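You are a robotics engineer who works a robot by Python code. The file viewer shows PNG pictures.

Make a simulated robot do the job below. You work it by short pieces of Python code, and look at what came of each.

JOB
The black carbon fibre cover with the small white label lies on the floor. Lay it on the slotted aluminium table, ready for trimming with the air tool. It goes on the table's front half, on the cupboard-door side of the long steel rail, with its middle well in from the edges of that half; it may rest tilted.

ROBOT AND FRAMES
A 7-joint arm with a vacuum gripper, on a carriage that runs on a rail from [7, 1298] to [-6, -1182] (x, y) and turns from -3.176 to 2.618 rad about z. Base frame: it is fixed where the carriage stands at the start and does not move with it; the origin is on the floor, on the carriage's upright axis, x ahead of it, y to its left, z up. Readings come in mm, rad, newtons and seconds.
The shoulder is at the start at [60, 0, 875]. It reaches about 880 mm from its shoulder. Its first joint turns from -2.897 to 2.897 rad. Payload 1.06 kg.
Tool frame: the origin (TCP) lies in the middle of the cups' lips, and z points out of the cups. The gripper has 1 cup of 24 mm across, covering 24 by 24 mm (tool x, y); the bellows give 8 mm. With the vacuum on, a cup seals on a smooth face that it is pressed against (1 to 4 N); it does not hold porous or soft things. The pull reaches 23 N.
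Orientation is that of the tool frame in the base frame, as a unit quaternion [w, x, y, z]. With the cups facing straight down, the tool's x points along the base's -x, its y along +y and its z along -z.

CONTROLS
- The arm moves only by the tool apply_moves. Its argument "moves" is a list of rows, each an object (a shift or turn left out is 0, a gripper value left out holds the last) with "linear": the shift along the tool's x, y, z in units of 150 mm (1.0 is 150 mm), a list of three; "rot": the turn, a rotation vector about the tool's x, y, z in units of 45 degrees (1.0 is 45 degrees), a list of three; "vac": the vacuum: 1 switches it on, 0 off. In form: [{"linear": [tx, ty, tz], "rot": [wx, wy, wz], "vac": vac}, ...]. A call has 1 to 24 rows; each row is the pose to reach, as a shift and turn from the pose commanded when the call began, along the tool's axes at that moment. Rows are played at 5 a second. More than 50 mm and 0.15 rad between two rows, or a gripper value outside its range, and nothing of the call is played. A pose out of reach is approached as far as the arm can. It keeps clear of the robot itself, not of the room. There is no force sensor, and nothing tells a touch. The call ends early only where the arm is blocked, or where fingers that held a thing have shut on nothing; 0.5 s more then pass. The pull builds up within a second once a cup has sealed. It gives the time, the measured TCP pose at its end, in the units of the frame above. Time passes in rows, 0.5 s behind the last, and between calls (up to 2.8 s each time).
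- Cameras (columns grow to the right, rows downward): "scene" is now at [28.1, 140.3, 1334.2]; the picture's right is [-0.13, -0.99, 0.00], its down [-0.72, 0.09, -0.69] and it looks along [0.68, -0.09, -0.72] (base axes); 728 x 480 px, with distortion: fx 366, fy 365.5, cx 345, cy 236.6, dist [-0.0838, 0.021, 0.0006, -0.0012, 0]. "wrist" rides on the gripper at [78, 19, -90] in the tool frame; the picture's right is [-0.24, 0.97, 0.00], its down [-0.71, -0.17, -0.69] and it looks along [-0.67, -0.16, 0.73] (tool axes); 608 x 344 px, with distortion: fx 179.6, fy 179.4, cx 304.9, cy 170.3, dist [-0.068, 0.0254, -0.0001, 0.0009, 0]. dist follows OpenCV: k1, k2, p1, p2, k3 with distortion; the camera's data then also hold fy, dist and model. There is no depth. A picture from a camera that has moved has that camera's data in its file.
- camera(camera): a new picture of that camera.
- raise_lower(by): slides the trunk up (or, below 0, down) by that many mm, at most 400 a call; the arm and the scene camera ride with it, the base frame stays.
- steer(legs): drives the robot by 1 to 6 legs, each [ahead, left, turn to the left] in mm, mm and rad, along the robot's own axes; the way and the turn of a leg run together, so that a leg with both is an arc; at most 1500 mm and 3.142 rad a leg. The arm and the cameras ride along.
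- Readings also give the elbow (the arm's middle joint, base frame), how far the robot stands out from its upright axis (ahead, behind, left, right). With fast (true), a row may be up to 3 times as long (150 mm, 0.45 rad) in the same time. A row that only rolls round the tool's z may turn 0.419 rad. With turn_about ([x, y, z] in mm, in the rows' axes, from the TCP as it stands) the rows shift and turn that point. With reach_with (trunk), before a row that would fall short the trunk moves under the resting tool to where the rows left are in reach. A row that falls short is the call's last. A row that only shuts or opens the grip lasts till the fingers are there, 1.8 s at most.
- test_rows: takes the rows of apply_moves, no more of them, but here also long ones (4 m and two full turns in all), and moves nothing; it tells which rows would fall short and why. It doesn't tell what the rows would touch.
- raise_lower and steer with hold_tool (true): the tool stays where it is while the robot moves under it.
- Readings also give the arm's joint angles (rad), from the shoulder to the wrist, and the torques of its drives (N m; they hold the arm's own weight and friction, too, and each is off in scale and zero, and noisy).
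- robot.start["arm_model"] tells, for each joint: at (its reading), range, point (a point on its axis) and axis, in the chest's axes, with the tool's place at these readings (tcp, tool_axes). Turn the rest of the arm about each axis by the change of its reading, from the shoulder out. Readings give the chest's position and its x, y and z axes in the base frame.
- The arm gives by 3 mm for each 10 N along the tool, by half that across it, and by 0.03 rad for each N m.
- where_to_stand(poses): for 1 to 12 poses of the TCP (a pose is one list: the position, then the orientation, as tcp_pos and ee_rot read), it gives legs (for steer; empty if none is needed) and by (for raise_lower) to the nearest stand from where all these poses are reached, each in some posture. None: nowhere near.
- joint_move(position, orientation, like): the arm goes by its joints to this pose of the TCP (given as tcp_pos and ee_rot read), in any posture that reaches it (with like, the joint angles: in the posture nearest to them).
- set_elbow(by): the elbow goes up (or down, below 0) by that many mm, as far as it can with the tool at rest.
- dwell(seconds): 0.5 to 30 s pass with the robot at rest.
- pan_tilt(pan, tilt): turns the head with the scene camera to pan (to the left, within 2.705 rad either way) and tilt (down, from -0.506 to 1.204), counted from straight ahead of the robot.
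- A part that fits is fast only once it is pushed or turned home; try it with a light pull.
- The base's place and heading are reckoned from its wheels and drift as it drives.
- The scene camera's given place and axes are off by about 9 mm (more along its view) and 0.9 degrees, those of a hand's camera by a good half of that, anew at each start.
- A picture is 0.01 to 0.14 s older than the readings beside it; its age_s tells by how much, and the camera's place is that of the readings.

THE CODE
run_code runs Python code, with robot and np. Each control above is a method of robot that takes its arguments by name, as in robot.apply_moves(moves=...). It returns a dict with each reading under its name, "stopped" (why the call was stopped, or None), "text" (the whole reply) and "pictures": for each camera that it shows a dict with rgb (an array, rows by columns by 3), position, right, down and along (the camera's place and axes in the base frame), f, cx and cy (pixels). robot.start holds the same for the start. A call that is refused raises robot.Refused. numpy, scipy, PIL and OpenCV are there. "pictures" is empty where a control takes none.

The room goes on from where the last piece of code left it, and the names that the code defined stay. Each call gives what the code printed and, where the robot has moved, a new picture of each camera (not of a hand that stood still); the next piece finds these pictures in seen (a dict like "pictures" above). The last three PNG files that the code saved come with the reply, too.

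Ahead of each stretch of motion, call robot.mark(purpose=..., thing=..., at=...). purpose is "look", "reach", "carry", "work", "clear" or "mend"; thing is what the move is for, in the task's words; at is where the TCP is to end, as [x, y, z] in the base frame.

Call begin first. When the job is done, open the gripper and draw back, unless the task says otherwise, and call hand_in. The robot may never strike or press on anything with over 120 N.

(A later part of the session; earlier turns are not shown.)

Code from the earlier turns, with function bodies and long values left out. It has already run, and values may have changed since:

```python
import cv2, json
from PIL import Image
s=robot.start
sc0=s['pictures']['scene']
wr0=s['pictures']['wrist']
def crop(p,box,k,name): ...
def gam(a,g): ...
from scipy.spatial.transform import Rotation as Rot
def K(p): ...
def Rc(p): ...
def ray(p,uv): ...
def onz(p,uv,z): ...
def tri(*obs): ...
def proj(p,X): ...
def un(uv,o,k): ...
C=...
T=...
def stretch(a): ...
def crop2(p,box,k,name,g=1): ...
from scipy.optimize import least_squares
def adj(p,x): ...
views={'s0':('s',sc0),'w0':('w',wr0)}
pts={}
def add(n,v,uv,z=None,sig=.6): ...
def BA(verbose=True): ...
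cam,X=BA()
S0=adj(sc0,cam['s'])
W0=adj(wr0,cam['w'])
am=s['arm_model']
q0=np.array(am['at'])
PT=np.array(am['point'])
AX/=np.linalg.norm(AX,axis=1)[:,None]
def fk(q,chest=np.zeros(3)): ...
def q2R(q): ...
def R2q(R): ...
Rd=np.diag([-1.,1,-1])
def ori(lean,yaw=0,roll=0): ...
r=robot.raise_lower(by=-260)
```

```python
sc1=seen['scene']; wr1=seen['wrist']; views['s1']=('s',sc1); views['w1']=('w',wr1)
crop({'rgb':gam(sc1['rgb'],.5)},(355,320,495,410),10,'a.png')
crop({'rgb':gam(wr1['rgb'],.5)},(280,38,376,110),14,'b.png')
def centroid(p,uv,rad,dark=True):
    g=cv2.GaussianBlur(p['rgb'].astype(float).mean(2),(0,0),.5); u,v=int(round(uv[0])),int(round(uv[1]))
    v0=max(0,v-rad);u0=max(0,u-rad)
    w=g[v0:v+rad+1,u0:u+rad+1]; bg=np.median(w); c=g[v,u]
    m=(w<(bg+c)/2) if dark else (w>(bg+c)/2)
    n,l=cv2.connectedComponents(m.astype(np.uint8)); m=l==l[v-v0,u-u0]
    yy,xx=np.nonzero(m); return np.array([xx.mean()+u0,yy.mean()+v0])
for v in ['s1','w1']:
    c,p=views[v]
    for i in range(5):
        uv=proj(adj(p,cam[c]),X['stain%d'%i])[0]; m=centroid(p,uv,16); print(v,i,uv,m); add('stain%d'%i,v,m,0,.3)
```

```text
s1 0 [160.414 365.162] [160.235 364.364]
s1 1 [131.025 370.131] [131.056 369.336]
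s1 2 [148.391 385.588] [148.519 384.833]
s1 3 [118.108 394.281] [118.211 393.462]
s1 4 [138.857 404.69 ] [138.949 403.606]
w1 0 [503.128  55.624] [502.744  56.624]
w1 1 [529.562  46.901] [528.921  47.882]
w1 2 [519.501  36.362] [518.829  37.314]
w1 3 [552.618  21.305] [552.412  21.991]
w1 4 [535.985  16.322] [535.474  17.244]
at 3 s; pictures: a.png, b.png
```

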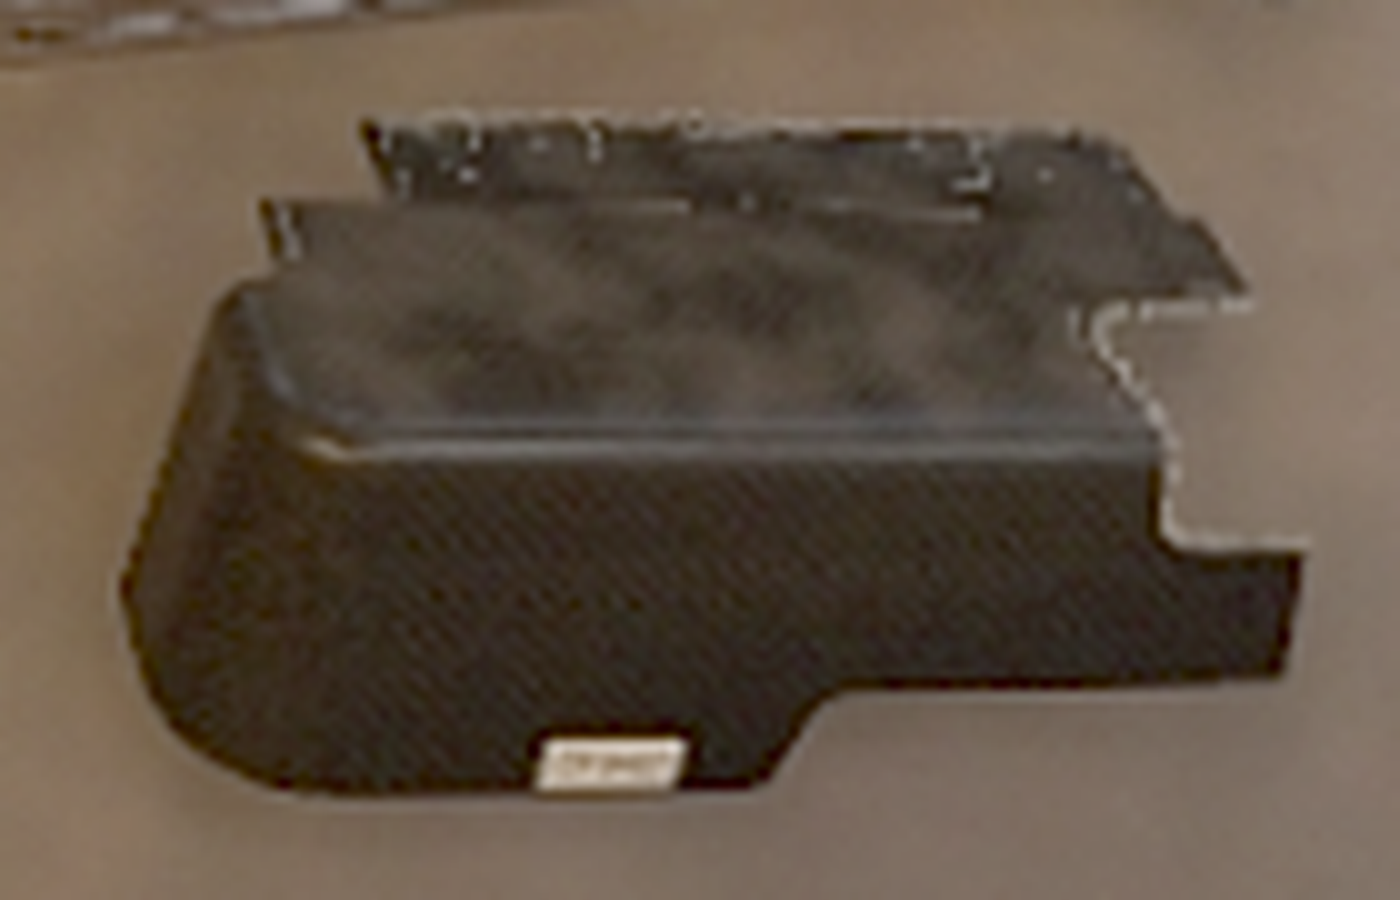

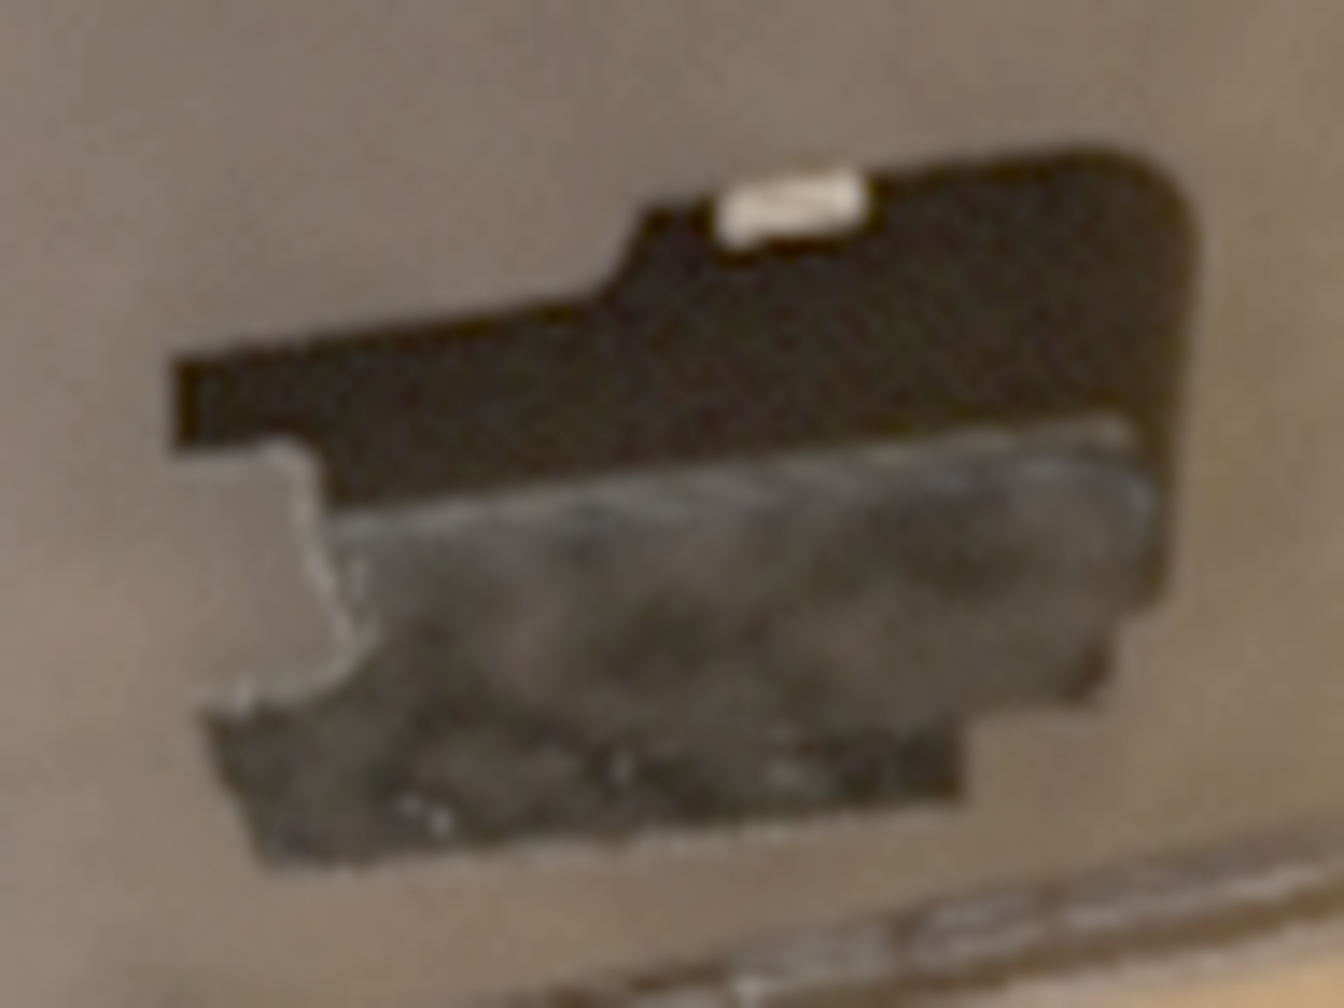

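```python
C1={'label':((611,764),(792,208)),'prong top':((1310,543),(165,458)),'prong bot':((1283,680),(165,355)),'fl L':((358,117),(968,803)),'fl R':((1115,132),(262,872)),'far prong':((1256,300),(192,700)),'step':((258,198),(1108,705)),'edgeR':((1165,440),(318,525)),'edgeL':((335,452),(1115,428)),'notch':((762,790),(645,205)),'notch2':((830,695),(605,290)),'in1':((272,275),(1118,622)),'in2':((388,198),(965,718)),'cutN':((1175,540),(305,452)),'cutF':((1098,320),(355,670))}
for k,(a,b) in C1.items():
    sg=.3 if k=='label' else .6
    add(k,'s1',un(a,(355,320),10),sig=sg); add(k,'w1',un(b,(280,38),14),sig=sg)
def BA(verbose=True,only=None):
    names=[n for n in pts if len(pts[n]['obs'])>1]; vs=list(views); nv=len(vs); U=np.array([1,1,1,.001,.001,.001])
    X0=[tri(*[(views[v][1],uv) for v,(uv,_) in pts[n]['obs'].items()])[0] for n in names]
    def cams(x):
        cam={'s':x[:6]*U,'w':x[6:12]*U}
        return cam,{v:adj(views[v][1],cam[views[v][0]]+x[12+6*j:18+6*j]*U) for j,v in enumerate(vs)}
    def res(x):
        cam,V=cams(x); X=x[12+6*nv:].reshape(-1,3)
        r=[x[:6]/[5,5,8,10,10,10],x[6:12]/[3,3,5,6,6,6],(x[12:12+6*nv].reshape(-1,6)/[1,1,1,2,2,2]).ravel()]
        for v in vs:
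            idx=[i for i,n in enumerate(names) if v in pts[n]['obs']]
            if not idx: continue
            uv=np.array([pts[names[i]]['obs'][v][0] for i in idx]); sg=np.array([pts[names[i]]['obs'][v][1] for i in idx])
            r.append(((proj(V[v],X[idx])-uv)/sg[:,None]).ravel())
        r.append(np.array([(X[i,2]-pts[n]['z'])/2 for i,n in enumerate(names) if pts[n]['z'] is not None]))
        return np.concatenate(r)
    o=least_squares(res,np.r_[np.zeros(12+6*nv),np.ravel(X0)],loss='soft_l1',max_nfev=60)
    x=o.x; cam,V=cams(x); X=dict(zip(names,x[12+6*nv:].reshape(-1,3)))
    print('cost',o.cost,x[:12])
    for n in names:
        if only is None or n in only: print(n,X[n].round(1),{v:round(float(np.linalg.norm(proj(V[v],X[n])[0]-uv)),1) for v,(uv,_) in pts[n]['obs'].items()})
    return cam,V,X
cam,V,X=BA(only=C1)
def plane(ns):
    P=np.array([X[n] for n in ns]); c=P.mean(0); n=np.linalg.svd(P-c)[2][2]; n*=np.sign(n[2]); return c,n,np.degrees(np.arccos(n[2])),(P-c)@n
print(plane(['label','prong top','prong bot','notch','notch2','cutN','edgeL']))
print(plane(['far prong','step','in1','in2','cutF','edgeR']))
```

```text
cost 18.35348396497916 [13.965 -5.389 -0.614 -2.853  6.653 -2.349  1.878 -2.168  0.847 -8.061 -0.431 -1.252]
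label [ 373.2 -131.7   17.4] {'s0': 0.3, 'w0': 0.2, 's1': 0.1, 'w1': 0.3}
prong top [ 390.7 -340.    55.9] {'s0': 0.4, 'w0': 0.8, 's1': 0.5, 'w1': 0.5}
prong bot [ 371.8 -340.1    3.8] {'s0': 0.1, 'w0': 0.3, 's1': 0.1, 'w1': 0.1}
fl L [567.2 -96.3  51. ] {'s0': 0.3, 'w0': 0.6, 's1': 0.6, 'w1': 0.2}
fl R [ 552.5 -350.8    5.3] {'s0': 0.9, 'w0': 0.3, 's1': 0.2, 'w1': 0.7}
far prong [ 472.  -356.3   46.3] {'s0': 0.7, 'w0': 0.3, 's1': 0.3, 'w1': 0.4}
step [528.4 -53.4  85.1] {'s0': 0.3, 'w0': 0.2, 's1': 0.1, 'w1': 0.2}
edgeR [ 414.5 -295.    89.2] {'s0': 0.0, 'w0': 0.9, 's1': 0.5, 'w1': 0.4}
edgeL [435.5 -53.2 115.9] {'s0': 1.0, 'w0': 0.3, 's1': 0.3, 'w1': 0.3}
notch [ 364.8 -177.     2.6] {'s0': 0.3, 'w0': 0.2, 's1': 0.3, 'w1': 0.2}
notch2 [ 379.  -195.2   32.3] {'s1': 0.3, 'w1': 0.5}
in1 [499.6 -51.   94. ] {'s1': 0.0, 'w1': 0.0}
in2 [533.8 -96.7  62.9] {'s1': 0.3, 'w1': 0.5}
cutN [ 396.6 -297.6   63.9] {'s1': 0.2, 'w1': 0.3}
cutF [ 465.2 -298.1   65. ] {'s1': 0.3, 'w1': 0.5}
(array([ 387.359, -219.248,   41.69 ]), array([-0.868,  0.011,  0.497]), np.float64(60.18209211599072), array([ 1.238,  2.809, -6.683,  0.589,  2.884,  2.173, -3.01 ]))
(array([ 485.597, -191.762,   73.755]), array([ 0.467, -0.181,  0.865]), np.float64(30.08614344947356), array([-0.303,  4.753, -1.446, -4.113,  2.209, -1.101]))
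at 3 s; pictures: none, as the robot has not moved
```

```python
from scipy.spatial.transform import Slerp
def tool_ori(n,yaw):
    n=np.array(n,float);n/=np.linalg.norm(n); ax=np.cross([0,0,1.],n); s_=np.linalg.norm(ax)
    Rt=Rot.from_rotvec(ax/s_*np.arcsin(s_)).as_matrix() if s_>1e-9 else np.eye(3)
    return Rt@Rot.from_euler('z',yaw,degrees=True).as_matrix()@Rd
def cur(r): return np.array(r['tcp_pos']),q2R(r['ee_rot'])
def rows(P0,R0,poses,vac=None):
    out=[]
    for i,(P,R) in enumerate(poses):
        d={'linear':[float(v) for v in R0.T@(np.array(P)-P0)/150],'rot':[float(v) for v in Rot.from_matrix(R0.T@R).as_rotvec()/(np.pi/4)]}
        if vac is not None: d['vac']=vac[i] if isinstance(vac,list) else vac
        out.append(d)
    return out
def ease(n,a=.2,b=.25):
    t=(np.arange(n)+.5)/n; v=np.minimum(1,np.minimum(t/a,(1-t)/b)); return np.cumsum(v)/v.sum()
def bez(Ps,t):
    Ps=[np.array(p,float) for p in Ps]
    while len(Ps)>1: Ps=[a+(b-a)*t for a,b in zip(Ps,Ps[1:])]
    return Ps[0]
def path(Ps,R0,R1,n,a=.2,b=.25):
    ts=np.linspace(0,1,200); B=np.array([bez(Ps,t) for t in ts]); L=np.r_[0,np.cumsum(np.linalg.norm(np.diff(B,axis=0),axis=1))]; L/=L[-1]
    sl=Slerp([0,1],Rot.from_matrix([R0,R1]))
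    return [(bez(Ps,np.interp(u,L,ts)),sl(min(u,1)).as_matrix()) for u in ease(n,a,b)]
P0,R0=cur(r)
R1=tool_ori([.27,-.13,.954],35)
ps=path([P0,[380,-220,600],[425,-188,235]],R0,R1,18)
mv=rows(P0,R0,ps)
t=robot.test_rows(moves=mv+rows(P0,R0,[([450,-170,88],tool_ori([.40,-.18,.9],35))])); print(t['text'])
```

```text
every row is in reach
at 3 s; pictures: scene, wrist
```

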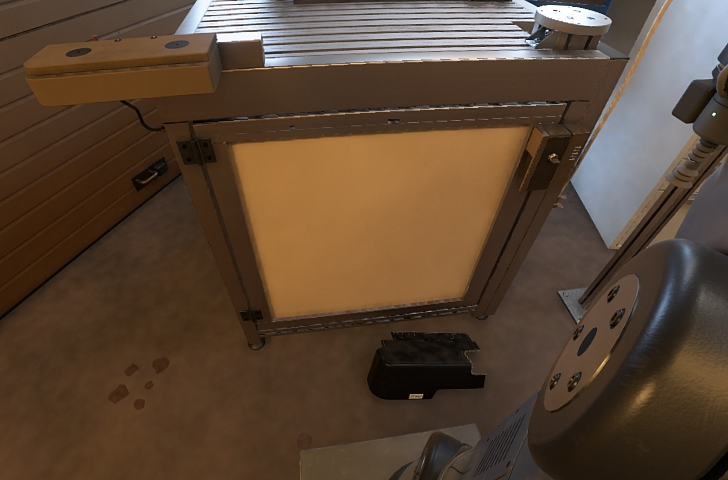

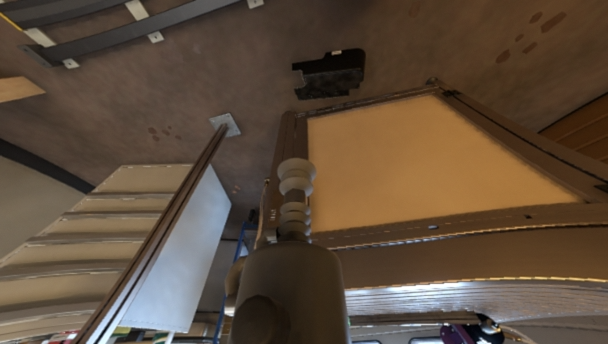

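```python
robot.mark(purpose='reach',thing='black carbon fibre cover',at=[450,-170,90])
r=robot.apply_moves(moves=mv); print(r['text'])
```

```text
t: 7.5
tcp_pos: [424.0, -188.5, 235.0]
ee_rot: [-0.111, -0.296, 0.943, 0.103]
joint angles: [0.461, 1.089, -0.016, 1.691, 0.01, 0.665, -1.089]
joint torques: [-0.3, -17.63, 0.23, -2.08, 0.0, 0.19, 0.06]
elbow: [339.4, -140.3, 734.4]
joints allow a turn about the tool's z of: [4.887, -2.618]
trunk travel left (down, up): [-22.0, 568.0]
robot x, y, heading: [0.0, -0.8, 0.002]
stands out: [536.0, 223.0, 1509.0, 1392.0]
chest position: [1.0, -0.3, 616.1]
chest axes: [[1.0, 0.0, 0.0], [0.0, 1.0, 0.0], [0.0, 0.0, 1.0]]
head pan, tilt: [-0.129, 0.81]
at 7 s; pictures: scene, wrist
```

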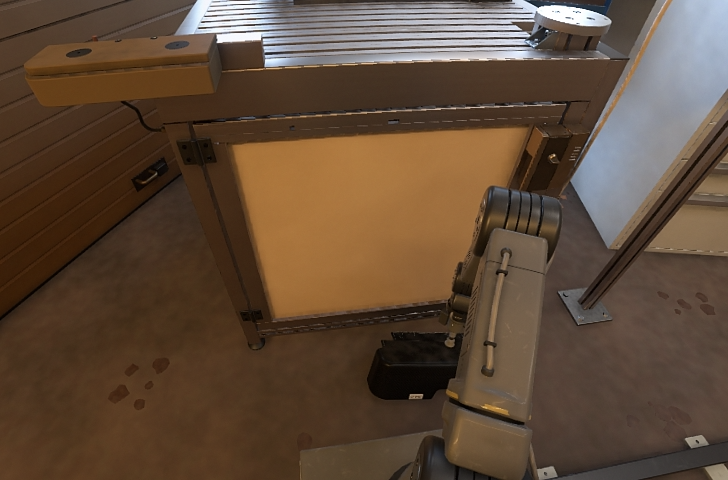

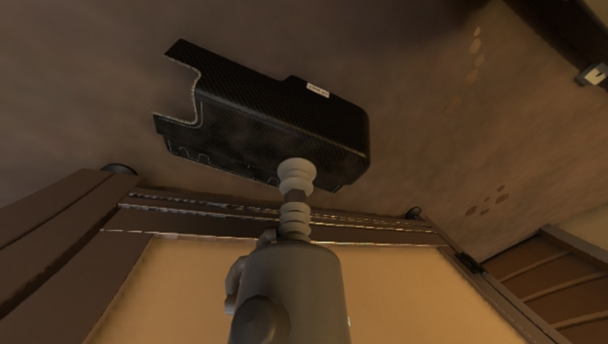

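```python
sc2=seen['scene']; wr2=seen['wrist']; views['s2']=('s',sc2); views['w2']=('w',wr2); r2=r
crop({'rgb':gam(wr2['rgb'],.5)},(140,30,380,200),6,'a.png')
crop({'rgb':gam(wr2['rgb'],.6)},(80,150,520,300),3.4,'b.png')
crop({'rgb':gam(sc1['rgb'],.6)},(230,270,510,360),5.3,'c.png')
W2=adj(wr2,cam['w'])
for k in C1: print(k,((proj(W2,X[k])[0]-[140,30]+.5)*6).round())
for v in ['s2','w2']:
    c,p=views[v]
    for i in range(5):
        uv=proj(adj(p,cam[c]),X['stain%d'%i])[0]; m=centroid(p,uv,12); print(v,i,uv,m); add('stain%d'%i,v,m,0,.4)
print(proj(adj(sc2,cam['s']),r['tcp_pos']))
```

```text
label [1064.  333.]
prong top [136.  88.]
prong bot [241.  15.]
fl L [977. 967.]
fl R [174. 707.]
far prong [ 75. 462.]
step [1166.  955.]
edgeR [328. 307.]
edgeL [1356.  737.]
notch [913. 240.]
notch2 [847. 276.]
in1 [1223.  897.]
in2 [1018.  907.]
cutN [360. 202.]
cutF [328. 524.]
s2 0 [160.546 364.712] [160.391 364.386]
s2 1 [131.314 369.697] [131.225 369.431]
s2 2 [148.696 385.179] [148.509 385.036]
s2 3 [118.365 393.877] [118.384 393.447]
s2 4 [139.109 404.162] [138.97 403.9 ]
w2 0 [471.626 209.489] [470.569 210.769]
w2 1 [485.093 210.353] [483.857 211.543]
w2 2 [487.349 197.734] [486.389 198.889]
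w2 3 [503.58  197.191] [501.343 198.194]
w2 4 [501.843 186.839] [500.194 188.129]
[[445.66  342.204]]
at 7 s; pictures: a.png, b.png, c.png
```

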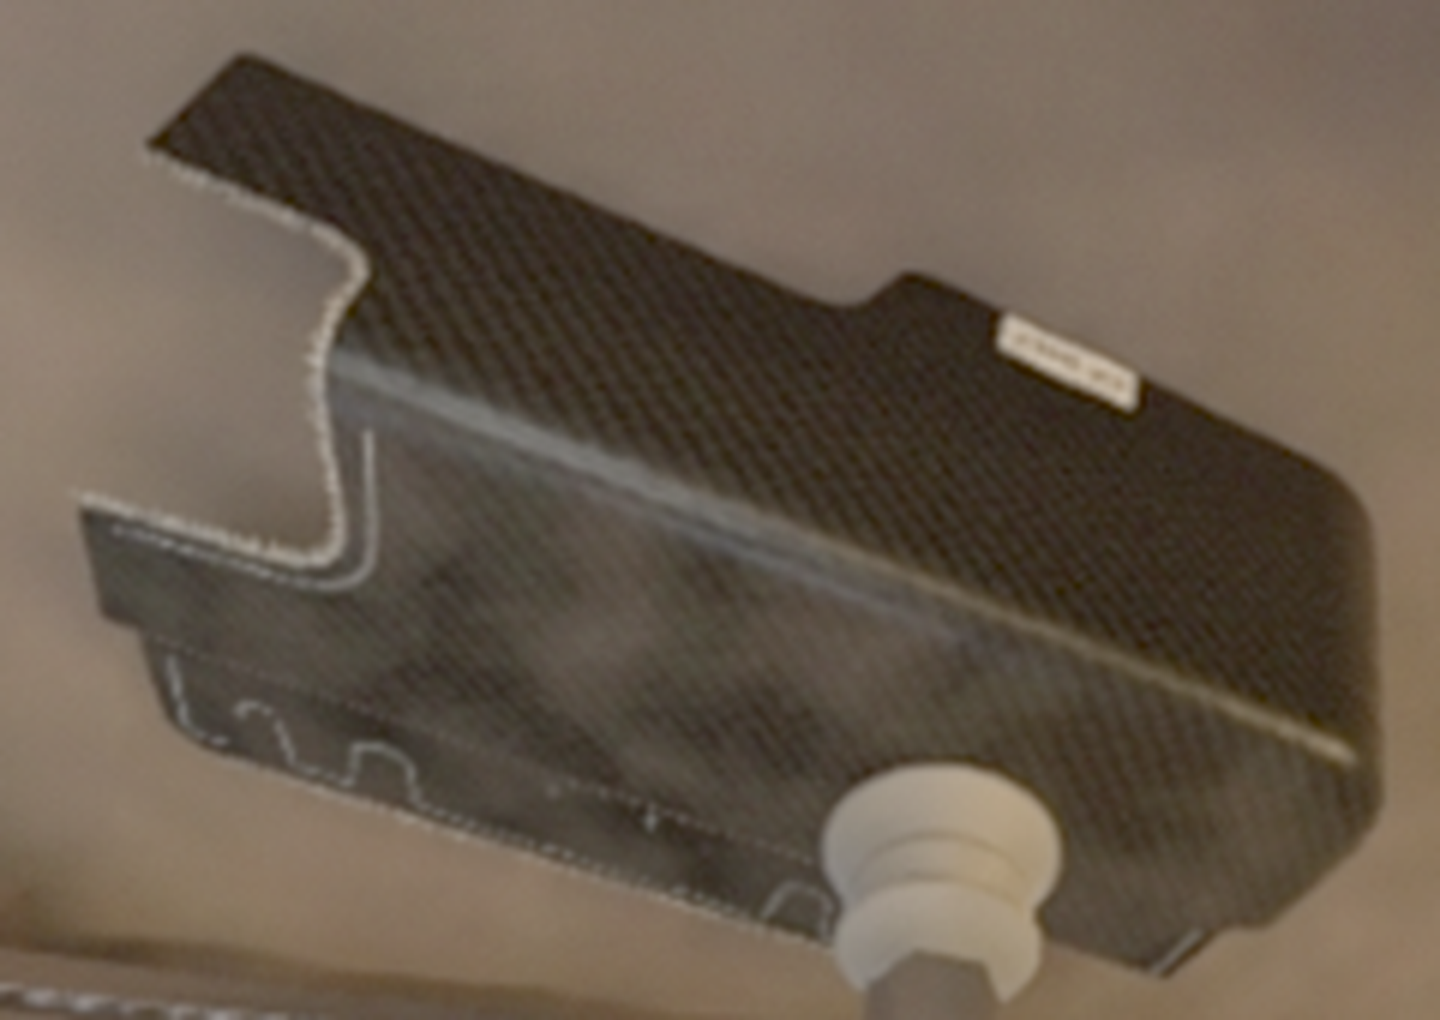

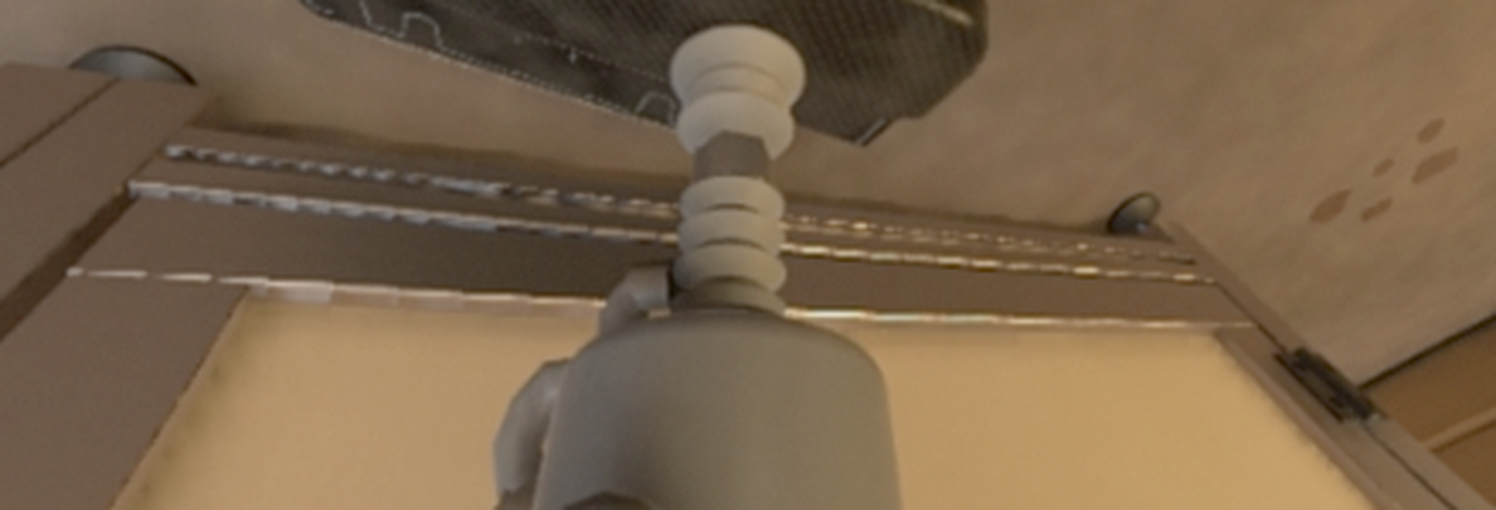

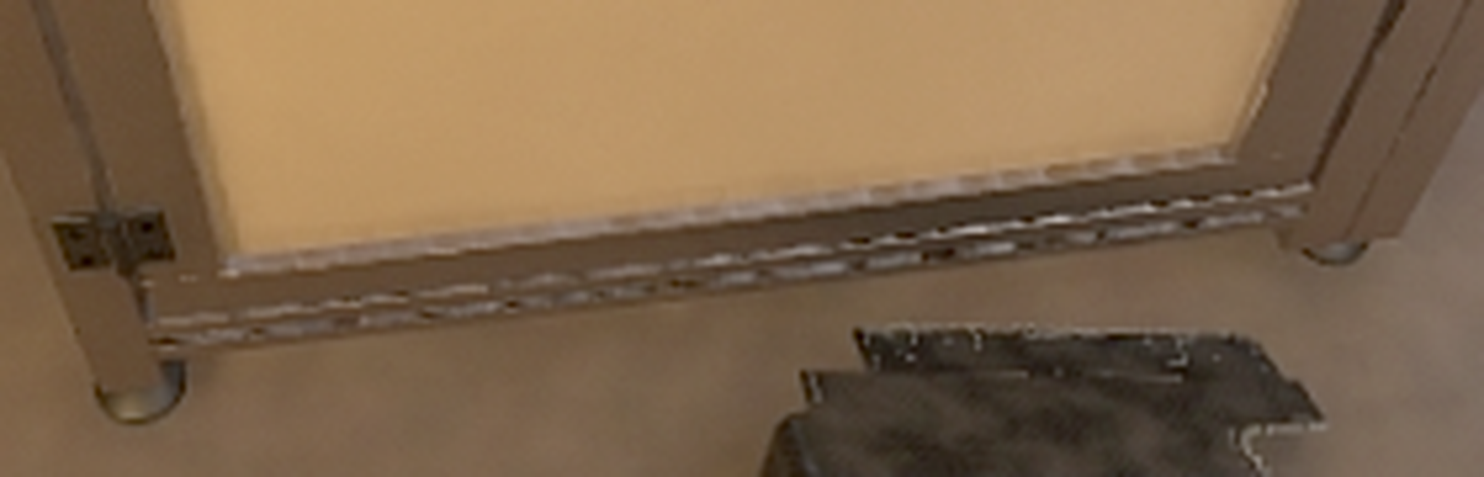

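```python
C2={'label':(1069,362),'prong top':(143,148),'prong bot':(242,50),'fl R':(192,742),'far prong':(76,497),'step':(1165,980),'edgeR':(320,362),'notch':(908,268),'notch2':(850,307),'in1':(1222,928),'cutN':(358,252),'cutF':(325,553)}
for k,a in C2.items(): add(k,'w2',un(a,(140,30),6),sig=.4 if k=='label' else (1.5 if k in('edgeR','cutN','cutF','fl R') else .7))
add('step2','w2',un((103,618),(140,30),6),sig=.7); add('step2','s1',un((1200,218),(355,320),10),sig=.6); add('step2','s0',un((928,247),(340,345),8),sig=.6)
D={'doorR':((248,290),(1238,158)),'doorL':((1213,327),(222,274)),'doorR2':((130,188),(1312,186)),'doorL2':((1213,279),(156,322)),'legR':((208,92),(1291,250))}
for k,(a,b) in D.items(): add(k,'w2',un(a,(80,150),3.4),sig=.9); add(k,'s1',un(b,(230,270),5.3),sig=.7)
for k,(a,b) in {'l1':((1006,313),(674,790)),'l2':((995,348),(688,738)),'l3':((1136,412),(545,740)),'l4':((1141,376),(534,790))}.items():
    add(k,'w2',un(a,(140,30),6),sig=.5); add(k,'s1',un(b,(355,320),10),sig=.5)
cam,V,X=BA()
print(plane(['label','prong top','prong bot','notch','notch2','cutN']))
print(plane(['far prong','step','in1','step2','cutF']))
print(plane(['far prong','step','in1','step2','cutF','edgeR','edgeL']))
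print('cup in wrist',(proj(V['w2'],r['tcp_pos'])[0]-[140,30]+.5)*6,'in scene',(proj(V['s2'],r['tcp_pos'])[0]-[420,300]+.5)*14)
crop({'rgb':gam(sc2['rgb'],.6)},(420,300,480,360),14,'a.png')
```

```text
cost 26.554016634442114 [ 14.601  -2.317   1.497   1.609   2.592  -0.626   5.699  -6.625   2.335 -13.317   1.255   0.495]
stain0 [574.4 628.8   0.3] {'s0': 0.1, 'w0': 0.2, 's1': 0.1, 'w1': 0.1, 's2': 0.1, 'w2': 0.1}
stain1 [567.7 718.4  -0.7] {'s0': 0.1, 'w0': 0.1, 's1': 0.1, 'w1': 0.1, 's2': 0.0, 'w2': 0.1}
stain2 [511.6 652.3   0.1] {'s0': 0.1, 'w0': 0.1, 's1': 0.0, 'w1': 0.2, 's2': 0.1, 'w2': 0.3}
stain3 [493.6 738.4   0.6] {'s0': 0.2, 'w0': 0.1, 's1': 0.1, 'w1': 0.3, 's2': 0.2, 'w2': 0.3}
stain4 [456.7 668.6   0.3] {'s0': 0.0, 'w0': 0.1, 's1': 0.2, 'w1': 0.1, 's2': 0.0, 'w2': 0.0}
plate0 [ 667.2 -740.     8. ] {'s0': 0.1, 'w0': 0.2}
plate1 [ 527.9 -740.3    8.2] {'s0': 0.2, 'w0': 0.3}
label [ 376.3 -125.8   22.8] {'s0': 0.2, 'w0': 0.2, 's1': 0.1, 'w1': 0.4, 'w2': 0.1}
prong top [ 397.1 -335.6   51. ] {'s0': 0.5, 'w0': 1.1, 's1': 0.6, 'w1': 0.4, 'w2': 0.2}
prong bot [ 374.9 -332.5    9.4] {'s0': 0.1, 'w0': 0.4, 's1': 0.2, 'w1': 0.2, 'w2': 0.1}
fl L [570.4 -91.1  53.5] {'s0': 0.3, 'w0': 0.6, 's1': 0.6, 'w1': 0.2}
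fl R [ 556.1 -342.9    8.1] {'s0': 0.6, 'w0': 0.3, 's1': 0.5, 'w1': 1.0, 'w2': 1.8}
far prong [ 474.5 -349.7   49.4] {'s0': 0.9, 'w0': 0.4, 's1': 0.1, 'w1': 0.3, 'w2': 0.3}
step [531.6 -48.6  87.5] {'s0': 0.3, 'w0': 0.2, 's1': 0.1, 'w1': 0.2, 'w2': 0.0}
edgeR [ 419.6 -290.4   88.3] {'s0': 0.2, 'w0': 1.1, 's1': 0.4, 'w1': 0.5, 'w2': 1.2}
edgeL [438.6 -48.5 118.3] {'s0': 1.1, 'w0': 0.3, 's1': 0.3, 'w1': 0.4}
notch [ 369.  -172.2    3.3] {'s0': 0.2, 'w0': 0.4, 's1': 0.2, 'w1': 0.4, 'w2': 0.3}
bar bf [591.1 172.7 870.1] {'s0': 0.1, 'w0': 0.1}
bar tf [593.  171.1 906.1] {'s0': 0.2, 'w0': 0.2}
bar tb [632.3 172.8 902.9] {'s0': 0.4, 'w0': 0.5}
dot [555.4 278.5 918.6] {'s0': 0.0, 'w0': 0.0}
hinge [588.8 307.4 734.7] {'s0': 0.1, 'w0': 0.2}
farL [1392.1  343.2  873.1] {'s0': 0.1, 'w0': 0.1}
lock [ 548.7 -346.4  690.8] {'s0': 0.2, 'w0': 0.3}
FR [ 593.7 -445.3  863.2] {'s0': 0.3, 'w0': 0.5}
st [594.3 -35.1 760.7] {'s0': 0.2, 'w0': 0.3}
st2 [590.5 140.1 764. ] {'s0': 0.1, 'w0': 0.1}
notch2 [ 381.9 -189.1   37. ] {'s1': 0.2, 'w1': 0.6, 'w2': 0.1}
in1 [503.  -46.3  97.5] {'s1': 0.2, 'w1': 0.2, 'w2': 0.3}
in2 [537.  -91.6  65.4] {'s1': 0.3, 'w1': 0.5}
cutN [ 401.5 -292.4   63.2] {'s1': 0.2, 'w1': 0.3, 'w2': 0.5}
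cutF [ 468.6 -292.9   65.8] {'s1': 0.1, 'w1': 0.6, 'w2': 1.1}
step2 [ 510.3 -351.1   33.9] {'w2': 0.3, 's1': 0.5, 's0': 0.2}
doorR [ 592.3 -309.8  155.4] {'w2': 0.1, 's1': 0.1}
doorL [601.8 262.4 143.4] {'w2': 0.7, 's1': 0.5}
doorR2 [ 598.8 -371.9  103.6] {'w2': 0.1, 's1': 0.1}
doorL2 [596.5 305.  104.7] {'w2': 0.5, 's1': 0.3}
legR [ 592.4 -373.5   41.5] {'w2': 0.1, 's1': 0.1}
l1 [ 370.3 -144.2   11.2] {'w2': 0.1, 's1': 0.1}
l2 [ 379.3 -148.    26.7] {'w2': 0.1, 's1': 0.2}
l3 [ 381.9 -105.9   34.1] {'w2': 0.1, 's1': 0.1}
l4 [ 373.  -102.7   19.7] {'w2': 0.0, 's1': 0.0}
(array([ 383.439, -241.289,   31.127]), array([-0.897, -0.029,  0.441]), np.float64(63.85082489934182), array([-0.611, -0.764,  0.794, -1.307,  2.493, -0.605]))
(array([ 497.594, -217.711,   66.818]), array([ 0.392, -0.182,  0.902]), np.float64(25.583816181456736), array([-0.744,  1.174, -1.439, -0.423,  1.432]))
(array([ 478.023, -203.916,   77.247]), array([ 0.37 , -0.172,  0.913]), np.float64(24.091162296139167), array([-1.615,  2.398,  0.533, -2.246,  1.418,  3.422, -3.91 ]))
cup in wrist [940.2   871.083] in scene [392.243 607.189]
at 7 s; pictures: a.png
```

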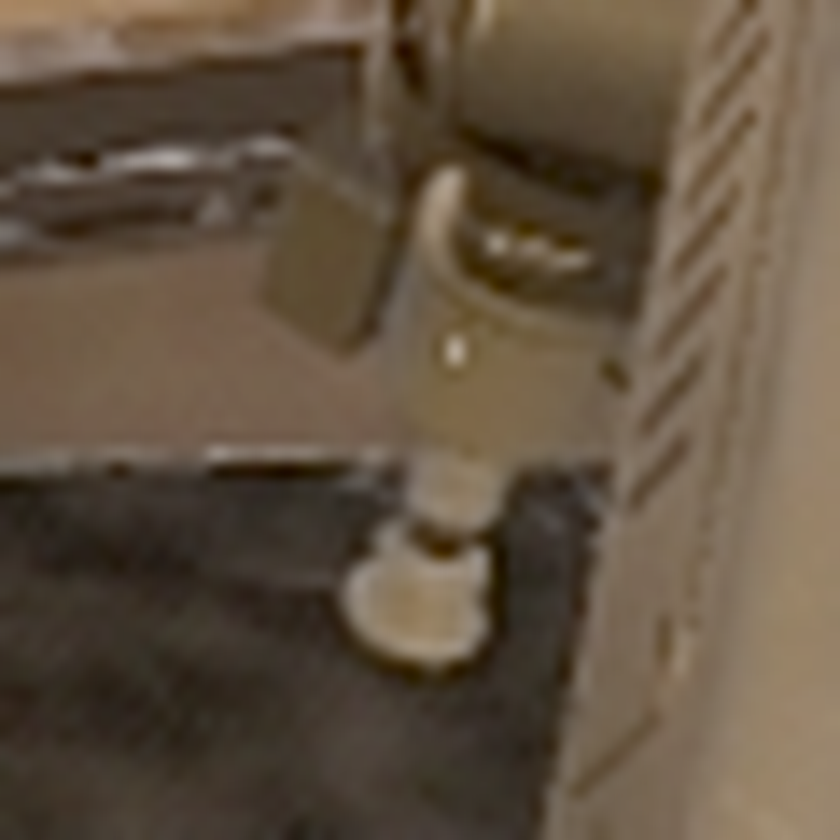

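```python
cT,nT,_,_=plane(['far prong','step','in1','step2','cutF']); cN,nN,_,_=plane(['label','prong top','prong bot','notch','notch2','cutN'])
def onpl(p,uv,c,n):
    o,d=ray(p,uv); return o+d*((c-o)@n)/(d@n)
def poly(px,c,n): return np.array([onpl(V['s1'],un(a,(355,320),10),c,n) for a in px])
def areac(P):
    A=np.zeros(3);c=np.zeros(3);N=sum(np.cross(P[i]-P[0],P[i+1]-P[0]) for i in range(1,len(P)-1));N/=np.linalg.norm(N);a=0
    for i in range(1,len(P)-1):
        w=np.cross(P[i]-P[0],P[i+1]-P[0])@N/2;a+=w;c+=w*(P[0]+P[i]+P[i+1])/3
    return a,c/a
top=poly([(258,198),(1200,218),(1256,300),(1098,320),(1165,440),(320,445),(235,290),(272,275)],cT,nT)
near=poly([(320,450),(1165,445),(1175,540),(1310,543),(1283,680),(830,695),(762,790),(290,795),(210,760)],cN,nN)
fl=poly([(358,117),(1115,132),(1170,215),(388,198)],cT-nT*10,nT)
side=np.array([top[5],top[6],top[6]-nT*100+[0,10,0],near[-1]])
ac=[areac(P) for P in (top,near,fl,side)]; print(ac); com=sum(a*c for a,c in ac)/sum(a for a,c in ac); print('com',com)
allP=np.vstack([top,near,fl]); print(allP.min(0),allP.max(0)); print(near,fl,side)
G=np.array([458,-170,0.]); G[2]=cT[2]-((G-cT)[:2]@nT[:2])/nT[2]; print(G)
def overlay(p,box,k,curves,name,g=.5):
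    im=np.array(Image.fromarray(gam(p['rgb'],g)).crop(box).resize((int((box[2]-box[0])*k),int((box[3]-box[1])*k)),Image.LANCZOS))
    for Pn,col in curves:
        uv=(proj(p,Pn)-box[:2]+.5)*k-.5; cv2.polylines(im,[uv.round().astype(np.int32)],True,col,1,cv2.LINE_AA)
    Image.fromarray(im).save(name)
Rg=tool_ori(nT,35); circ=np.array([G+12*(Rg[:,0]*np.cos(a)+Rg[:,1]*np.sin(a)) for a in np.linspace(0,6.28,30)])
overlay(V['w2'],(140,30,380,200),6,[(circ,(255,0,0)),(top,(0,255,0)),(near,(0,255,255)),(fl,(255,255,0))],'a.png')
```

```text
[(np.float64(29012.726436955007), array([ 477.807, -179.661,   83.086])), (np.float64(31077.575806222932), array([ 398.361, -159.463,   66.892])), (np.float64(10753.092346324851), array([ 548.221, -220.965,   33.093])), (np.float64(7302.621449714656), array([442.359, -23.035,  72.363]))]
com [ 452.589 -162.676   68.765]
[ 368.279 -349.58     3.006] [575.772  -9.284 139.436]
[[ 430.18   -41.536  139.436]
 [ 416.338 -286.556   95.119]
 [ 400.924 -292.731   63.333]
 [ 397.578 -335.665   53.694]
 [ 375.153 -332.449    8.254]
 [ 382.718 -190.28    33.019]
 [ 368.279 -171.24     4.877]
 [ 377.165  -31.811   32.15 ]
 [ 384.337   -9.284   48.233]] [[ 575.772  -92.102   47.135]
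 [ 558.907 -347.073    3.006]
 [ 519.573 -346.889   20.121]
 [ 539.045  -91.961   63.109]] [[436.25  -43.768 128.552]
 [495.5   -33.381 104.923]
 [456.34   -5.18   14.728]
 [384.337  -9.284  48.233]]
[ 458.    -170.      93.636]
at 7 s; pictures: a.png
```

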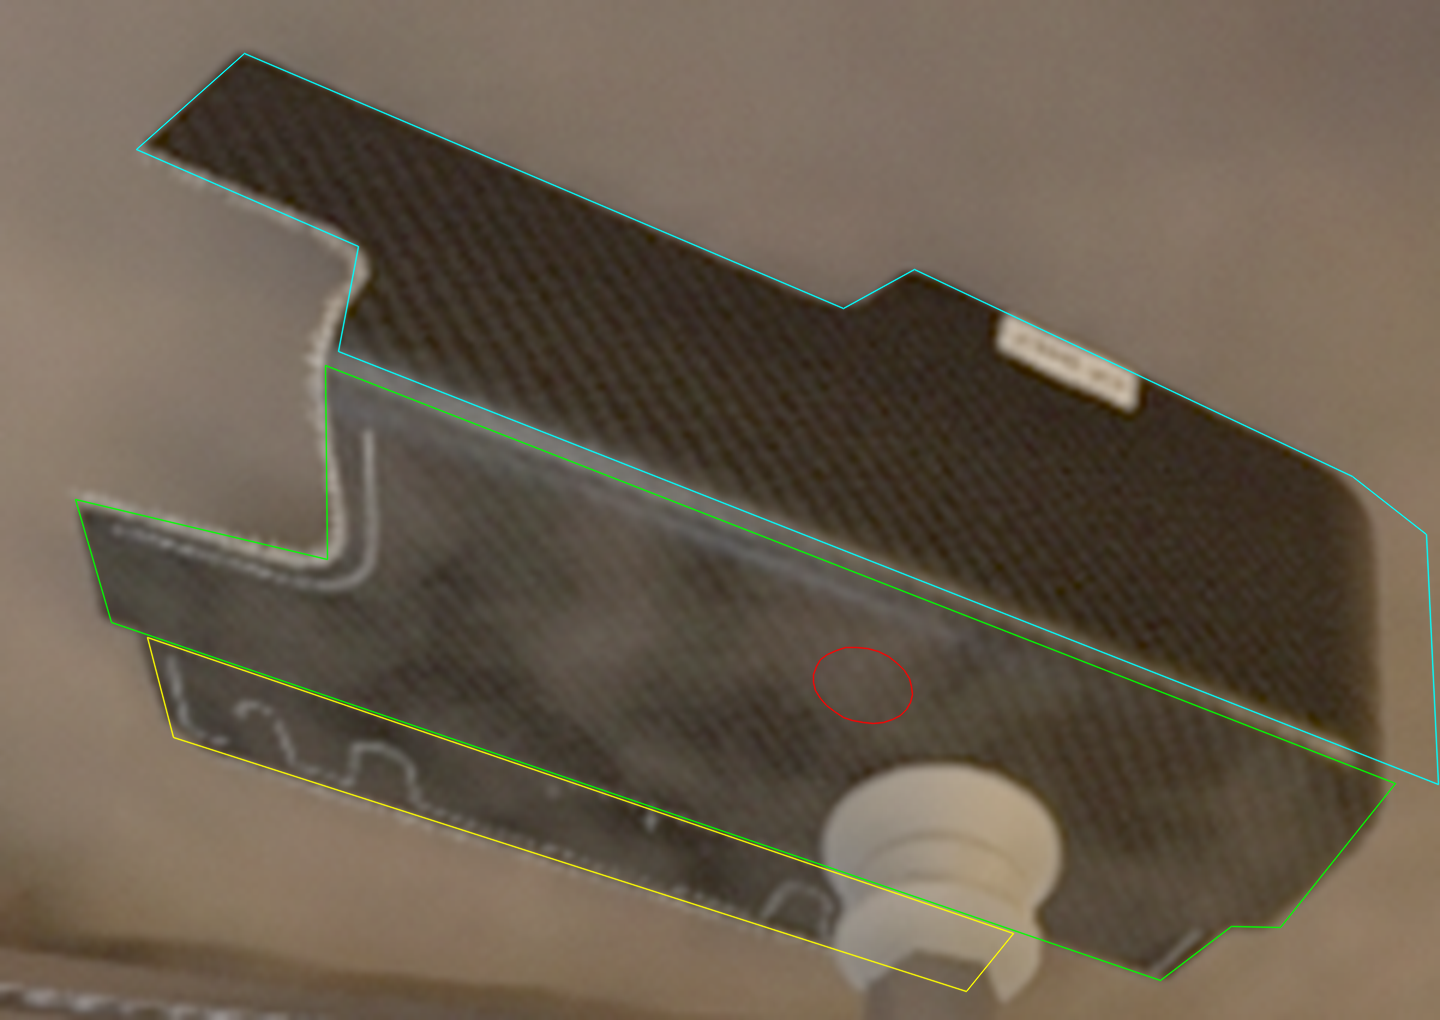

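```python
ng=np.array([.35,-.18,.919]); ng/=np.linalg.norm(ng); Rg=tool_ori(ng,35)
P0,R0=cur(r)
ps=path([P0,G+[2,-8,60],G+ng*8],R0,Rg,6,a=.25,b=.5)+[(G+ng*1,Rg),(G-ng*4,Rg),(G-ng*5,Rg)]
mv=rows(P0,R0,ps,vac=[0]*5+[1]*4)
robot.mark(purpose='reach',thing='black carbon fibre cover',at=[float(v) for v in G-ng*5])
r=robot.apply_moves(moves=mv); print(r['text']); print(G-ng*5)
```

```text
t: 9.5
tcp_pos: [458.7, -168.5, 94.1]
ee_rot: [-0.142, -0.297, 0.934, 0.142]
joint angles: [0.421, 1.583, 0.01, 1.124, 0.016, 0.84, -1.044]
joint torques: [-1.3, 1.72, 0.66, 5.27, 0.02, -0.57, 0.06]
elbow: [362.0, -134.4, 577.3]
joints allow a turn about the tool's z of: [4.538, -2.269]
trunk travel left (down, up): [-22.0, 568.0]
robot x, y, heading: [0.0, -0.8, 0.002]
stands out: [588.0, 223.0, 1509.0, 1392.0]
chest position: [0.7, -0.2, 616.3]
chest axes: [[1.0, 0.0, 0.0007], [0.0, 1.0, -0.0002], [-0.0007, 0.0002, 1.0]]
head pan, tilt: [-0.129, 0.81]
[ 456.25  -169.1     89.039]
at 10 s; pictures: scene, wrist
```

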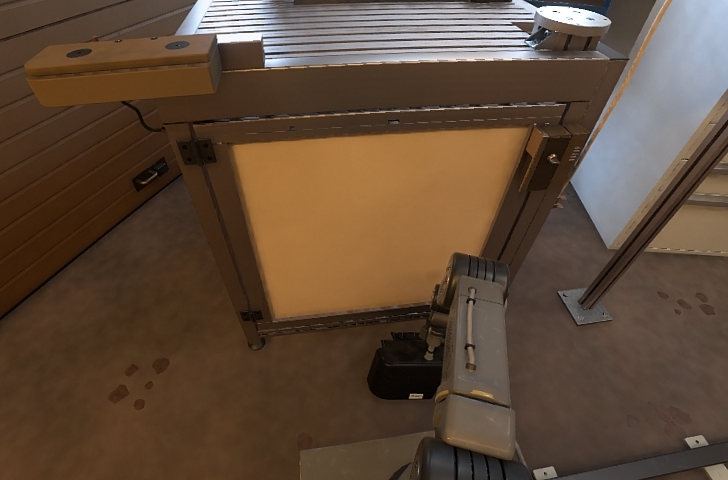

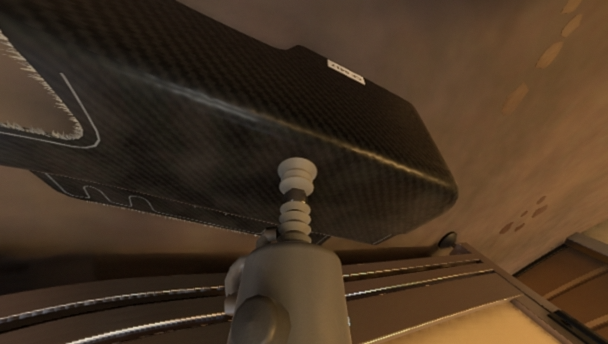

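```python
sc3=seen['scene']; wr3=seen['wrist']; r3=r
Pc,Rcm=G-ng*5,Rg
Rl=tool_ori([.31,-.16,.937],35)
ps=[(G+[0,0,4],Rg)]+path([G+[0,0,4],G+[-3,0,35],G+[-22,6,75]],Rg,Rl,4,a=.3,b=.3)
robot.mark(purpose='carry',thing='black carbon fibre cover',at=[780,-60,962])
r=robot.apply_moves(moves=rows(Pc,Rcm,ps,vac=1)); print(r['text']); print(ps[-1][0])
```

```text
t: 10.9
tcp_pos: [435.3, -163.2, 169.7]
ee_rot: [-0.128, -0.297, 0.937, 0.128]
joint angles: [0.433, 1.297, 0.014, 1.506, 0.009, 0.703, -1.047]
joint torques: [-0.4, -6.51, 0.28, 3.54, -0.04, 0.7, 0.0]
elbow: [359.0, -136.2, 670.4]
joints allow a turn about the tool's z of: [4.712, -2.618]
trunk travel left (down, up): [-22.0, 568.0]
robot x, y, heading: [0.0, -0.8, 0.002]
stands out: [558.0, 223.0, 1509.0, 1392.0]
chest position: [1.0, -0.3, 616.1]
chest axes: [[1.0, 0.0, -0.0001], [0.0, 1.0, 0.0], [0.0001, 0.0, 1.0]]
head pan, tilt: [-0.129, 0.81]
[ 436.    -164.     168.636]
at 11 s; pictures: scene, wrist
```

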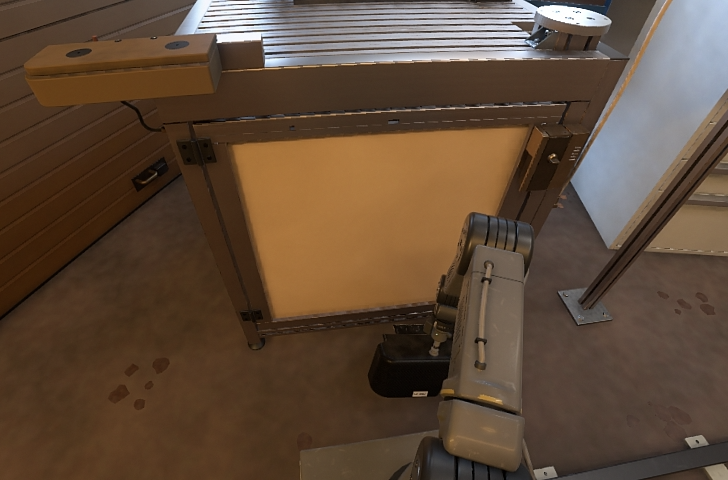

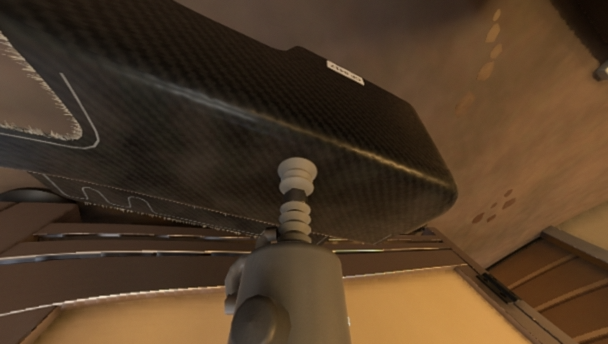

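```python
wr4=seen['wrist']
P3,R3=cur(r3); body=(np.vstack([allP,side])-P3)@R3
Pc,Rcm=ps[-1]
Ru=tool_ori([0,0,1],-12); Pu=np.array([405,-85,660.])
ps1=path([Pc,[395,-140,330],Pu],Rcm,Ru,15)
for P,R in ps1:
    B=body@R.T+P; print(P.round(),B.min(0).round(),B.max(0).round())
mv=rows(Pc,Rcm,ps1,vac=1)
print(robot.test_rows(moves=mv)['text'])
```

```text
[ 434. -163.  176.] [ 348. -346.   82.] [555.  -2. 216.]
[ 430. -160.  196.] [ 342. -347.  102.] [553.   1. 235.]
[ 423. -155.  231.] [ 328. -348.  136.] [551.   8. 267.]
[ 417. -148.  273.] [ 312. -349.  176.] [549.  17. 305.]
[ 412. -141.  315.] [ 299. -349.  217.] [549.  24. 344.]
[ 409. -135.  358.] [ 287. -347.  257.] [548.  30. 383.]
[ 406. -128.  400.] [ 276. -344.  298.] [548.  36. 422.]
[ 404. -121.  442.] [ 266. -340.  338.] [548.  40. 462.]
[ 403. -114.  485.] [ 258. -335.  379.] [548.  44. 502.]
[ 403. -107.  527.] [ 251. -329.  419.] [547.  47. 542.]
[ 403. -100.  570.] [ 245. -321.  460.] [547.  49. 582.]
[404. -93. 609.] [ 241. -313.  498.] [546.  49. 620.]
[404. -89. 637.] [ 238. -307.  525.] [545.  50. 647.]
[405. -86. 654.] [ 237. -302.  541.] [544.  49. 663.]
[405. -85. 660.] [ 237. -301.  547.] [544.  49. 669.]
every row is in reach
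at 11 s; pictures: scene, wrist
```

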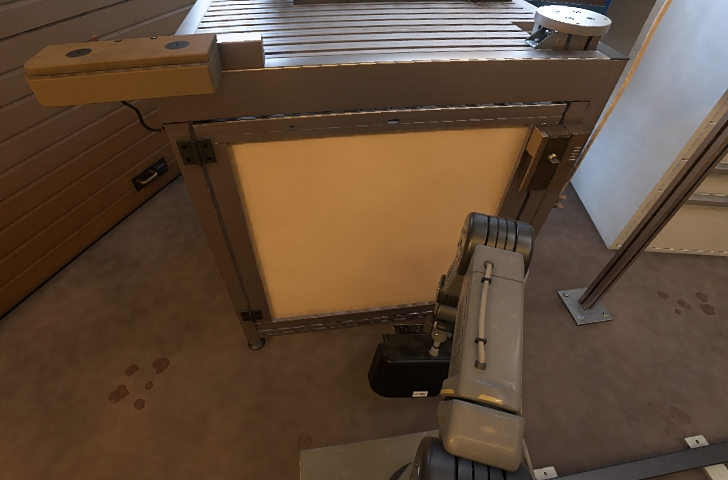

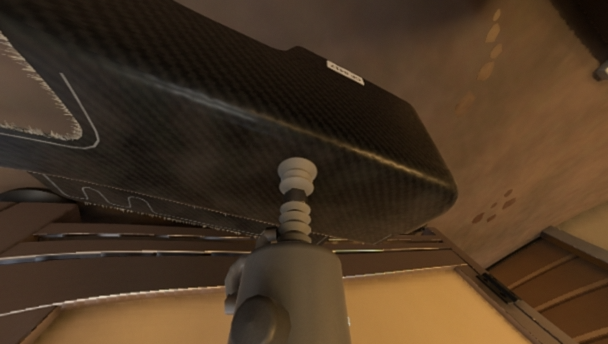

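```python
def label_uv(p):
    g=p['rgb'][30:120,300:400].astype(float).mean(2); m=g>0.7*g.max(); n,l,st,c=cv2.connectedComponentsWithStats(m.astype(np.uint8)); i=1+np.argmax(st[1:,4]); return c[i]+[300,30]
L4=label_uv(wr4)
robot.mark(purpose='carry',thing='black carbon fibre cover',at=[780,-60,962])
r=robot.apply_moves(moves=mv); print(r['text']); r5=r
w=r['pictures'].get('wrist') or robot.camera(camera='wrist')['pictures']['wrist']
print(label_uv(wr3),L4,label_uv(w))
if r['stopped'] is None and np.linalg.norm(label_uv(w)-L4)<8:
    r=robot.raise_lower(by=400); print(r['text'])
```

```text
t: 14.5
tcp_pos: [404.8, -85.2, 659.1]
ee_rot: [0.0, 0.103, 0.995, 0.0]
joint angles: [0.169, -0.059, -0.07, 1.997, -0.005, 1.204, -0.03]
joint torques: [-0.5, 0.58, 0.56, 0.91, 0.01, 0.03, 0.04]
elbow: [75.4, -5.1, 949.6]
joints allow a turn about the tool's z of: [2.967, -2.967]
trunk travel left (down, up): [-22.0, 568.0]
robot x, y, heading: [0.0, -0.8, 0.002]
stands out: [451.0, 223.0, 1509.0, 1392.0]
chest position: [1.0, -0.3, 616.1]
chest axes: [[1.0, 0.0, -0.0001], [0.0, 1.0, 0.0], [0.0001, 0.0, 1.0]]
head pan, tilt: [-0.129, 0.81]
[345.585  71.395] [344.797  72.061] [344.891  71.433]
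t: 19.7
tcp_pos: [405.3, -84.6, 1058.4]
ee_rot: [0.0, 0.102, 0.995, 0.0]
joint angles: [0.147, -0.058, -0.093, 2.0, -0.005, 1.201, -0.03]
joint torques: [-0.3, -0.23, 0.74, 1.19, 0.08, 0.12, 0.02]
elbow: [74.7, -5.6, 1346.4]
trunk travel left (down, up): [-422.0, 168.0]
robot x, y, heading: [0.0, -0.8, 0.002]
stands out: [451.0, 223.0, 1509.0, 1392.0]
chest position: [0.2, -0.2, 1015.9]
chest axes: [[1.0, 0.0, -0.0001], [0.0, 1.0, 0.0], [0.0001, 0.0, 1.0]]
head pan, tilt: [-0.129, 0.81]
at 20 s; pictures: scene, wrist
```

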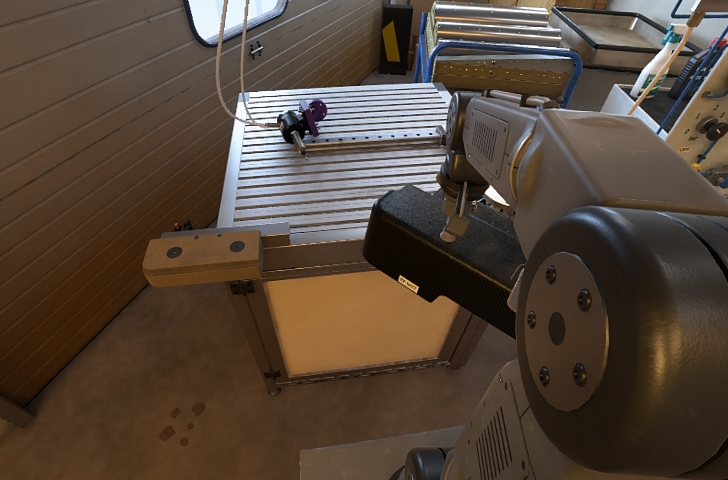

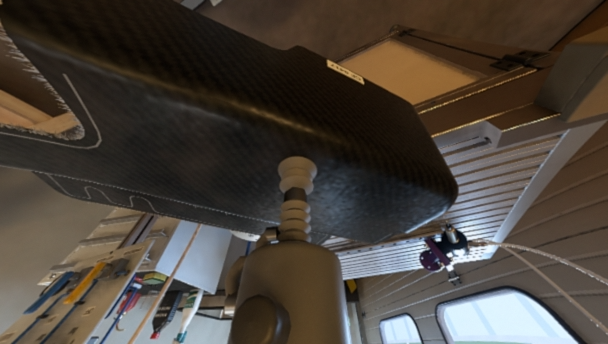

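```python
sc6=seen['scene']; wr6=seen['wrist']; views['s6']=('s',sc6); views['w6']=('w',wr6); r6=r
crop({'rgb':gam(sc6['rgb'],.8)},(140,80,380,300),5,'a.png')
crop({'rgb':gam(sc1['rgb'],.7)},(60,0,420,170),4,'b.png')
crop({'rgb':gam(wr6['rgb'],.7)},(390,40,608,290),4.4,'c.png')
```

```text
at 20 s; pictures: a.png, b.png, c.png
```

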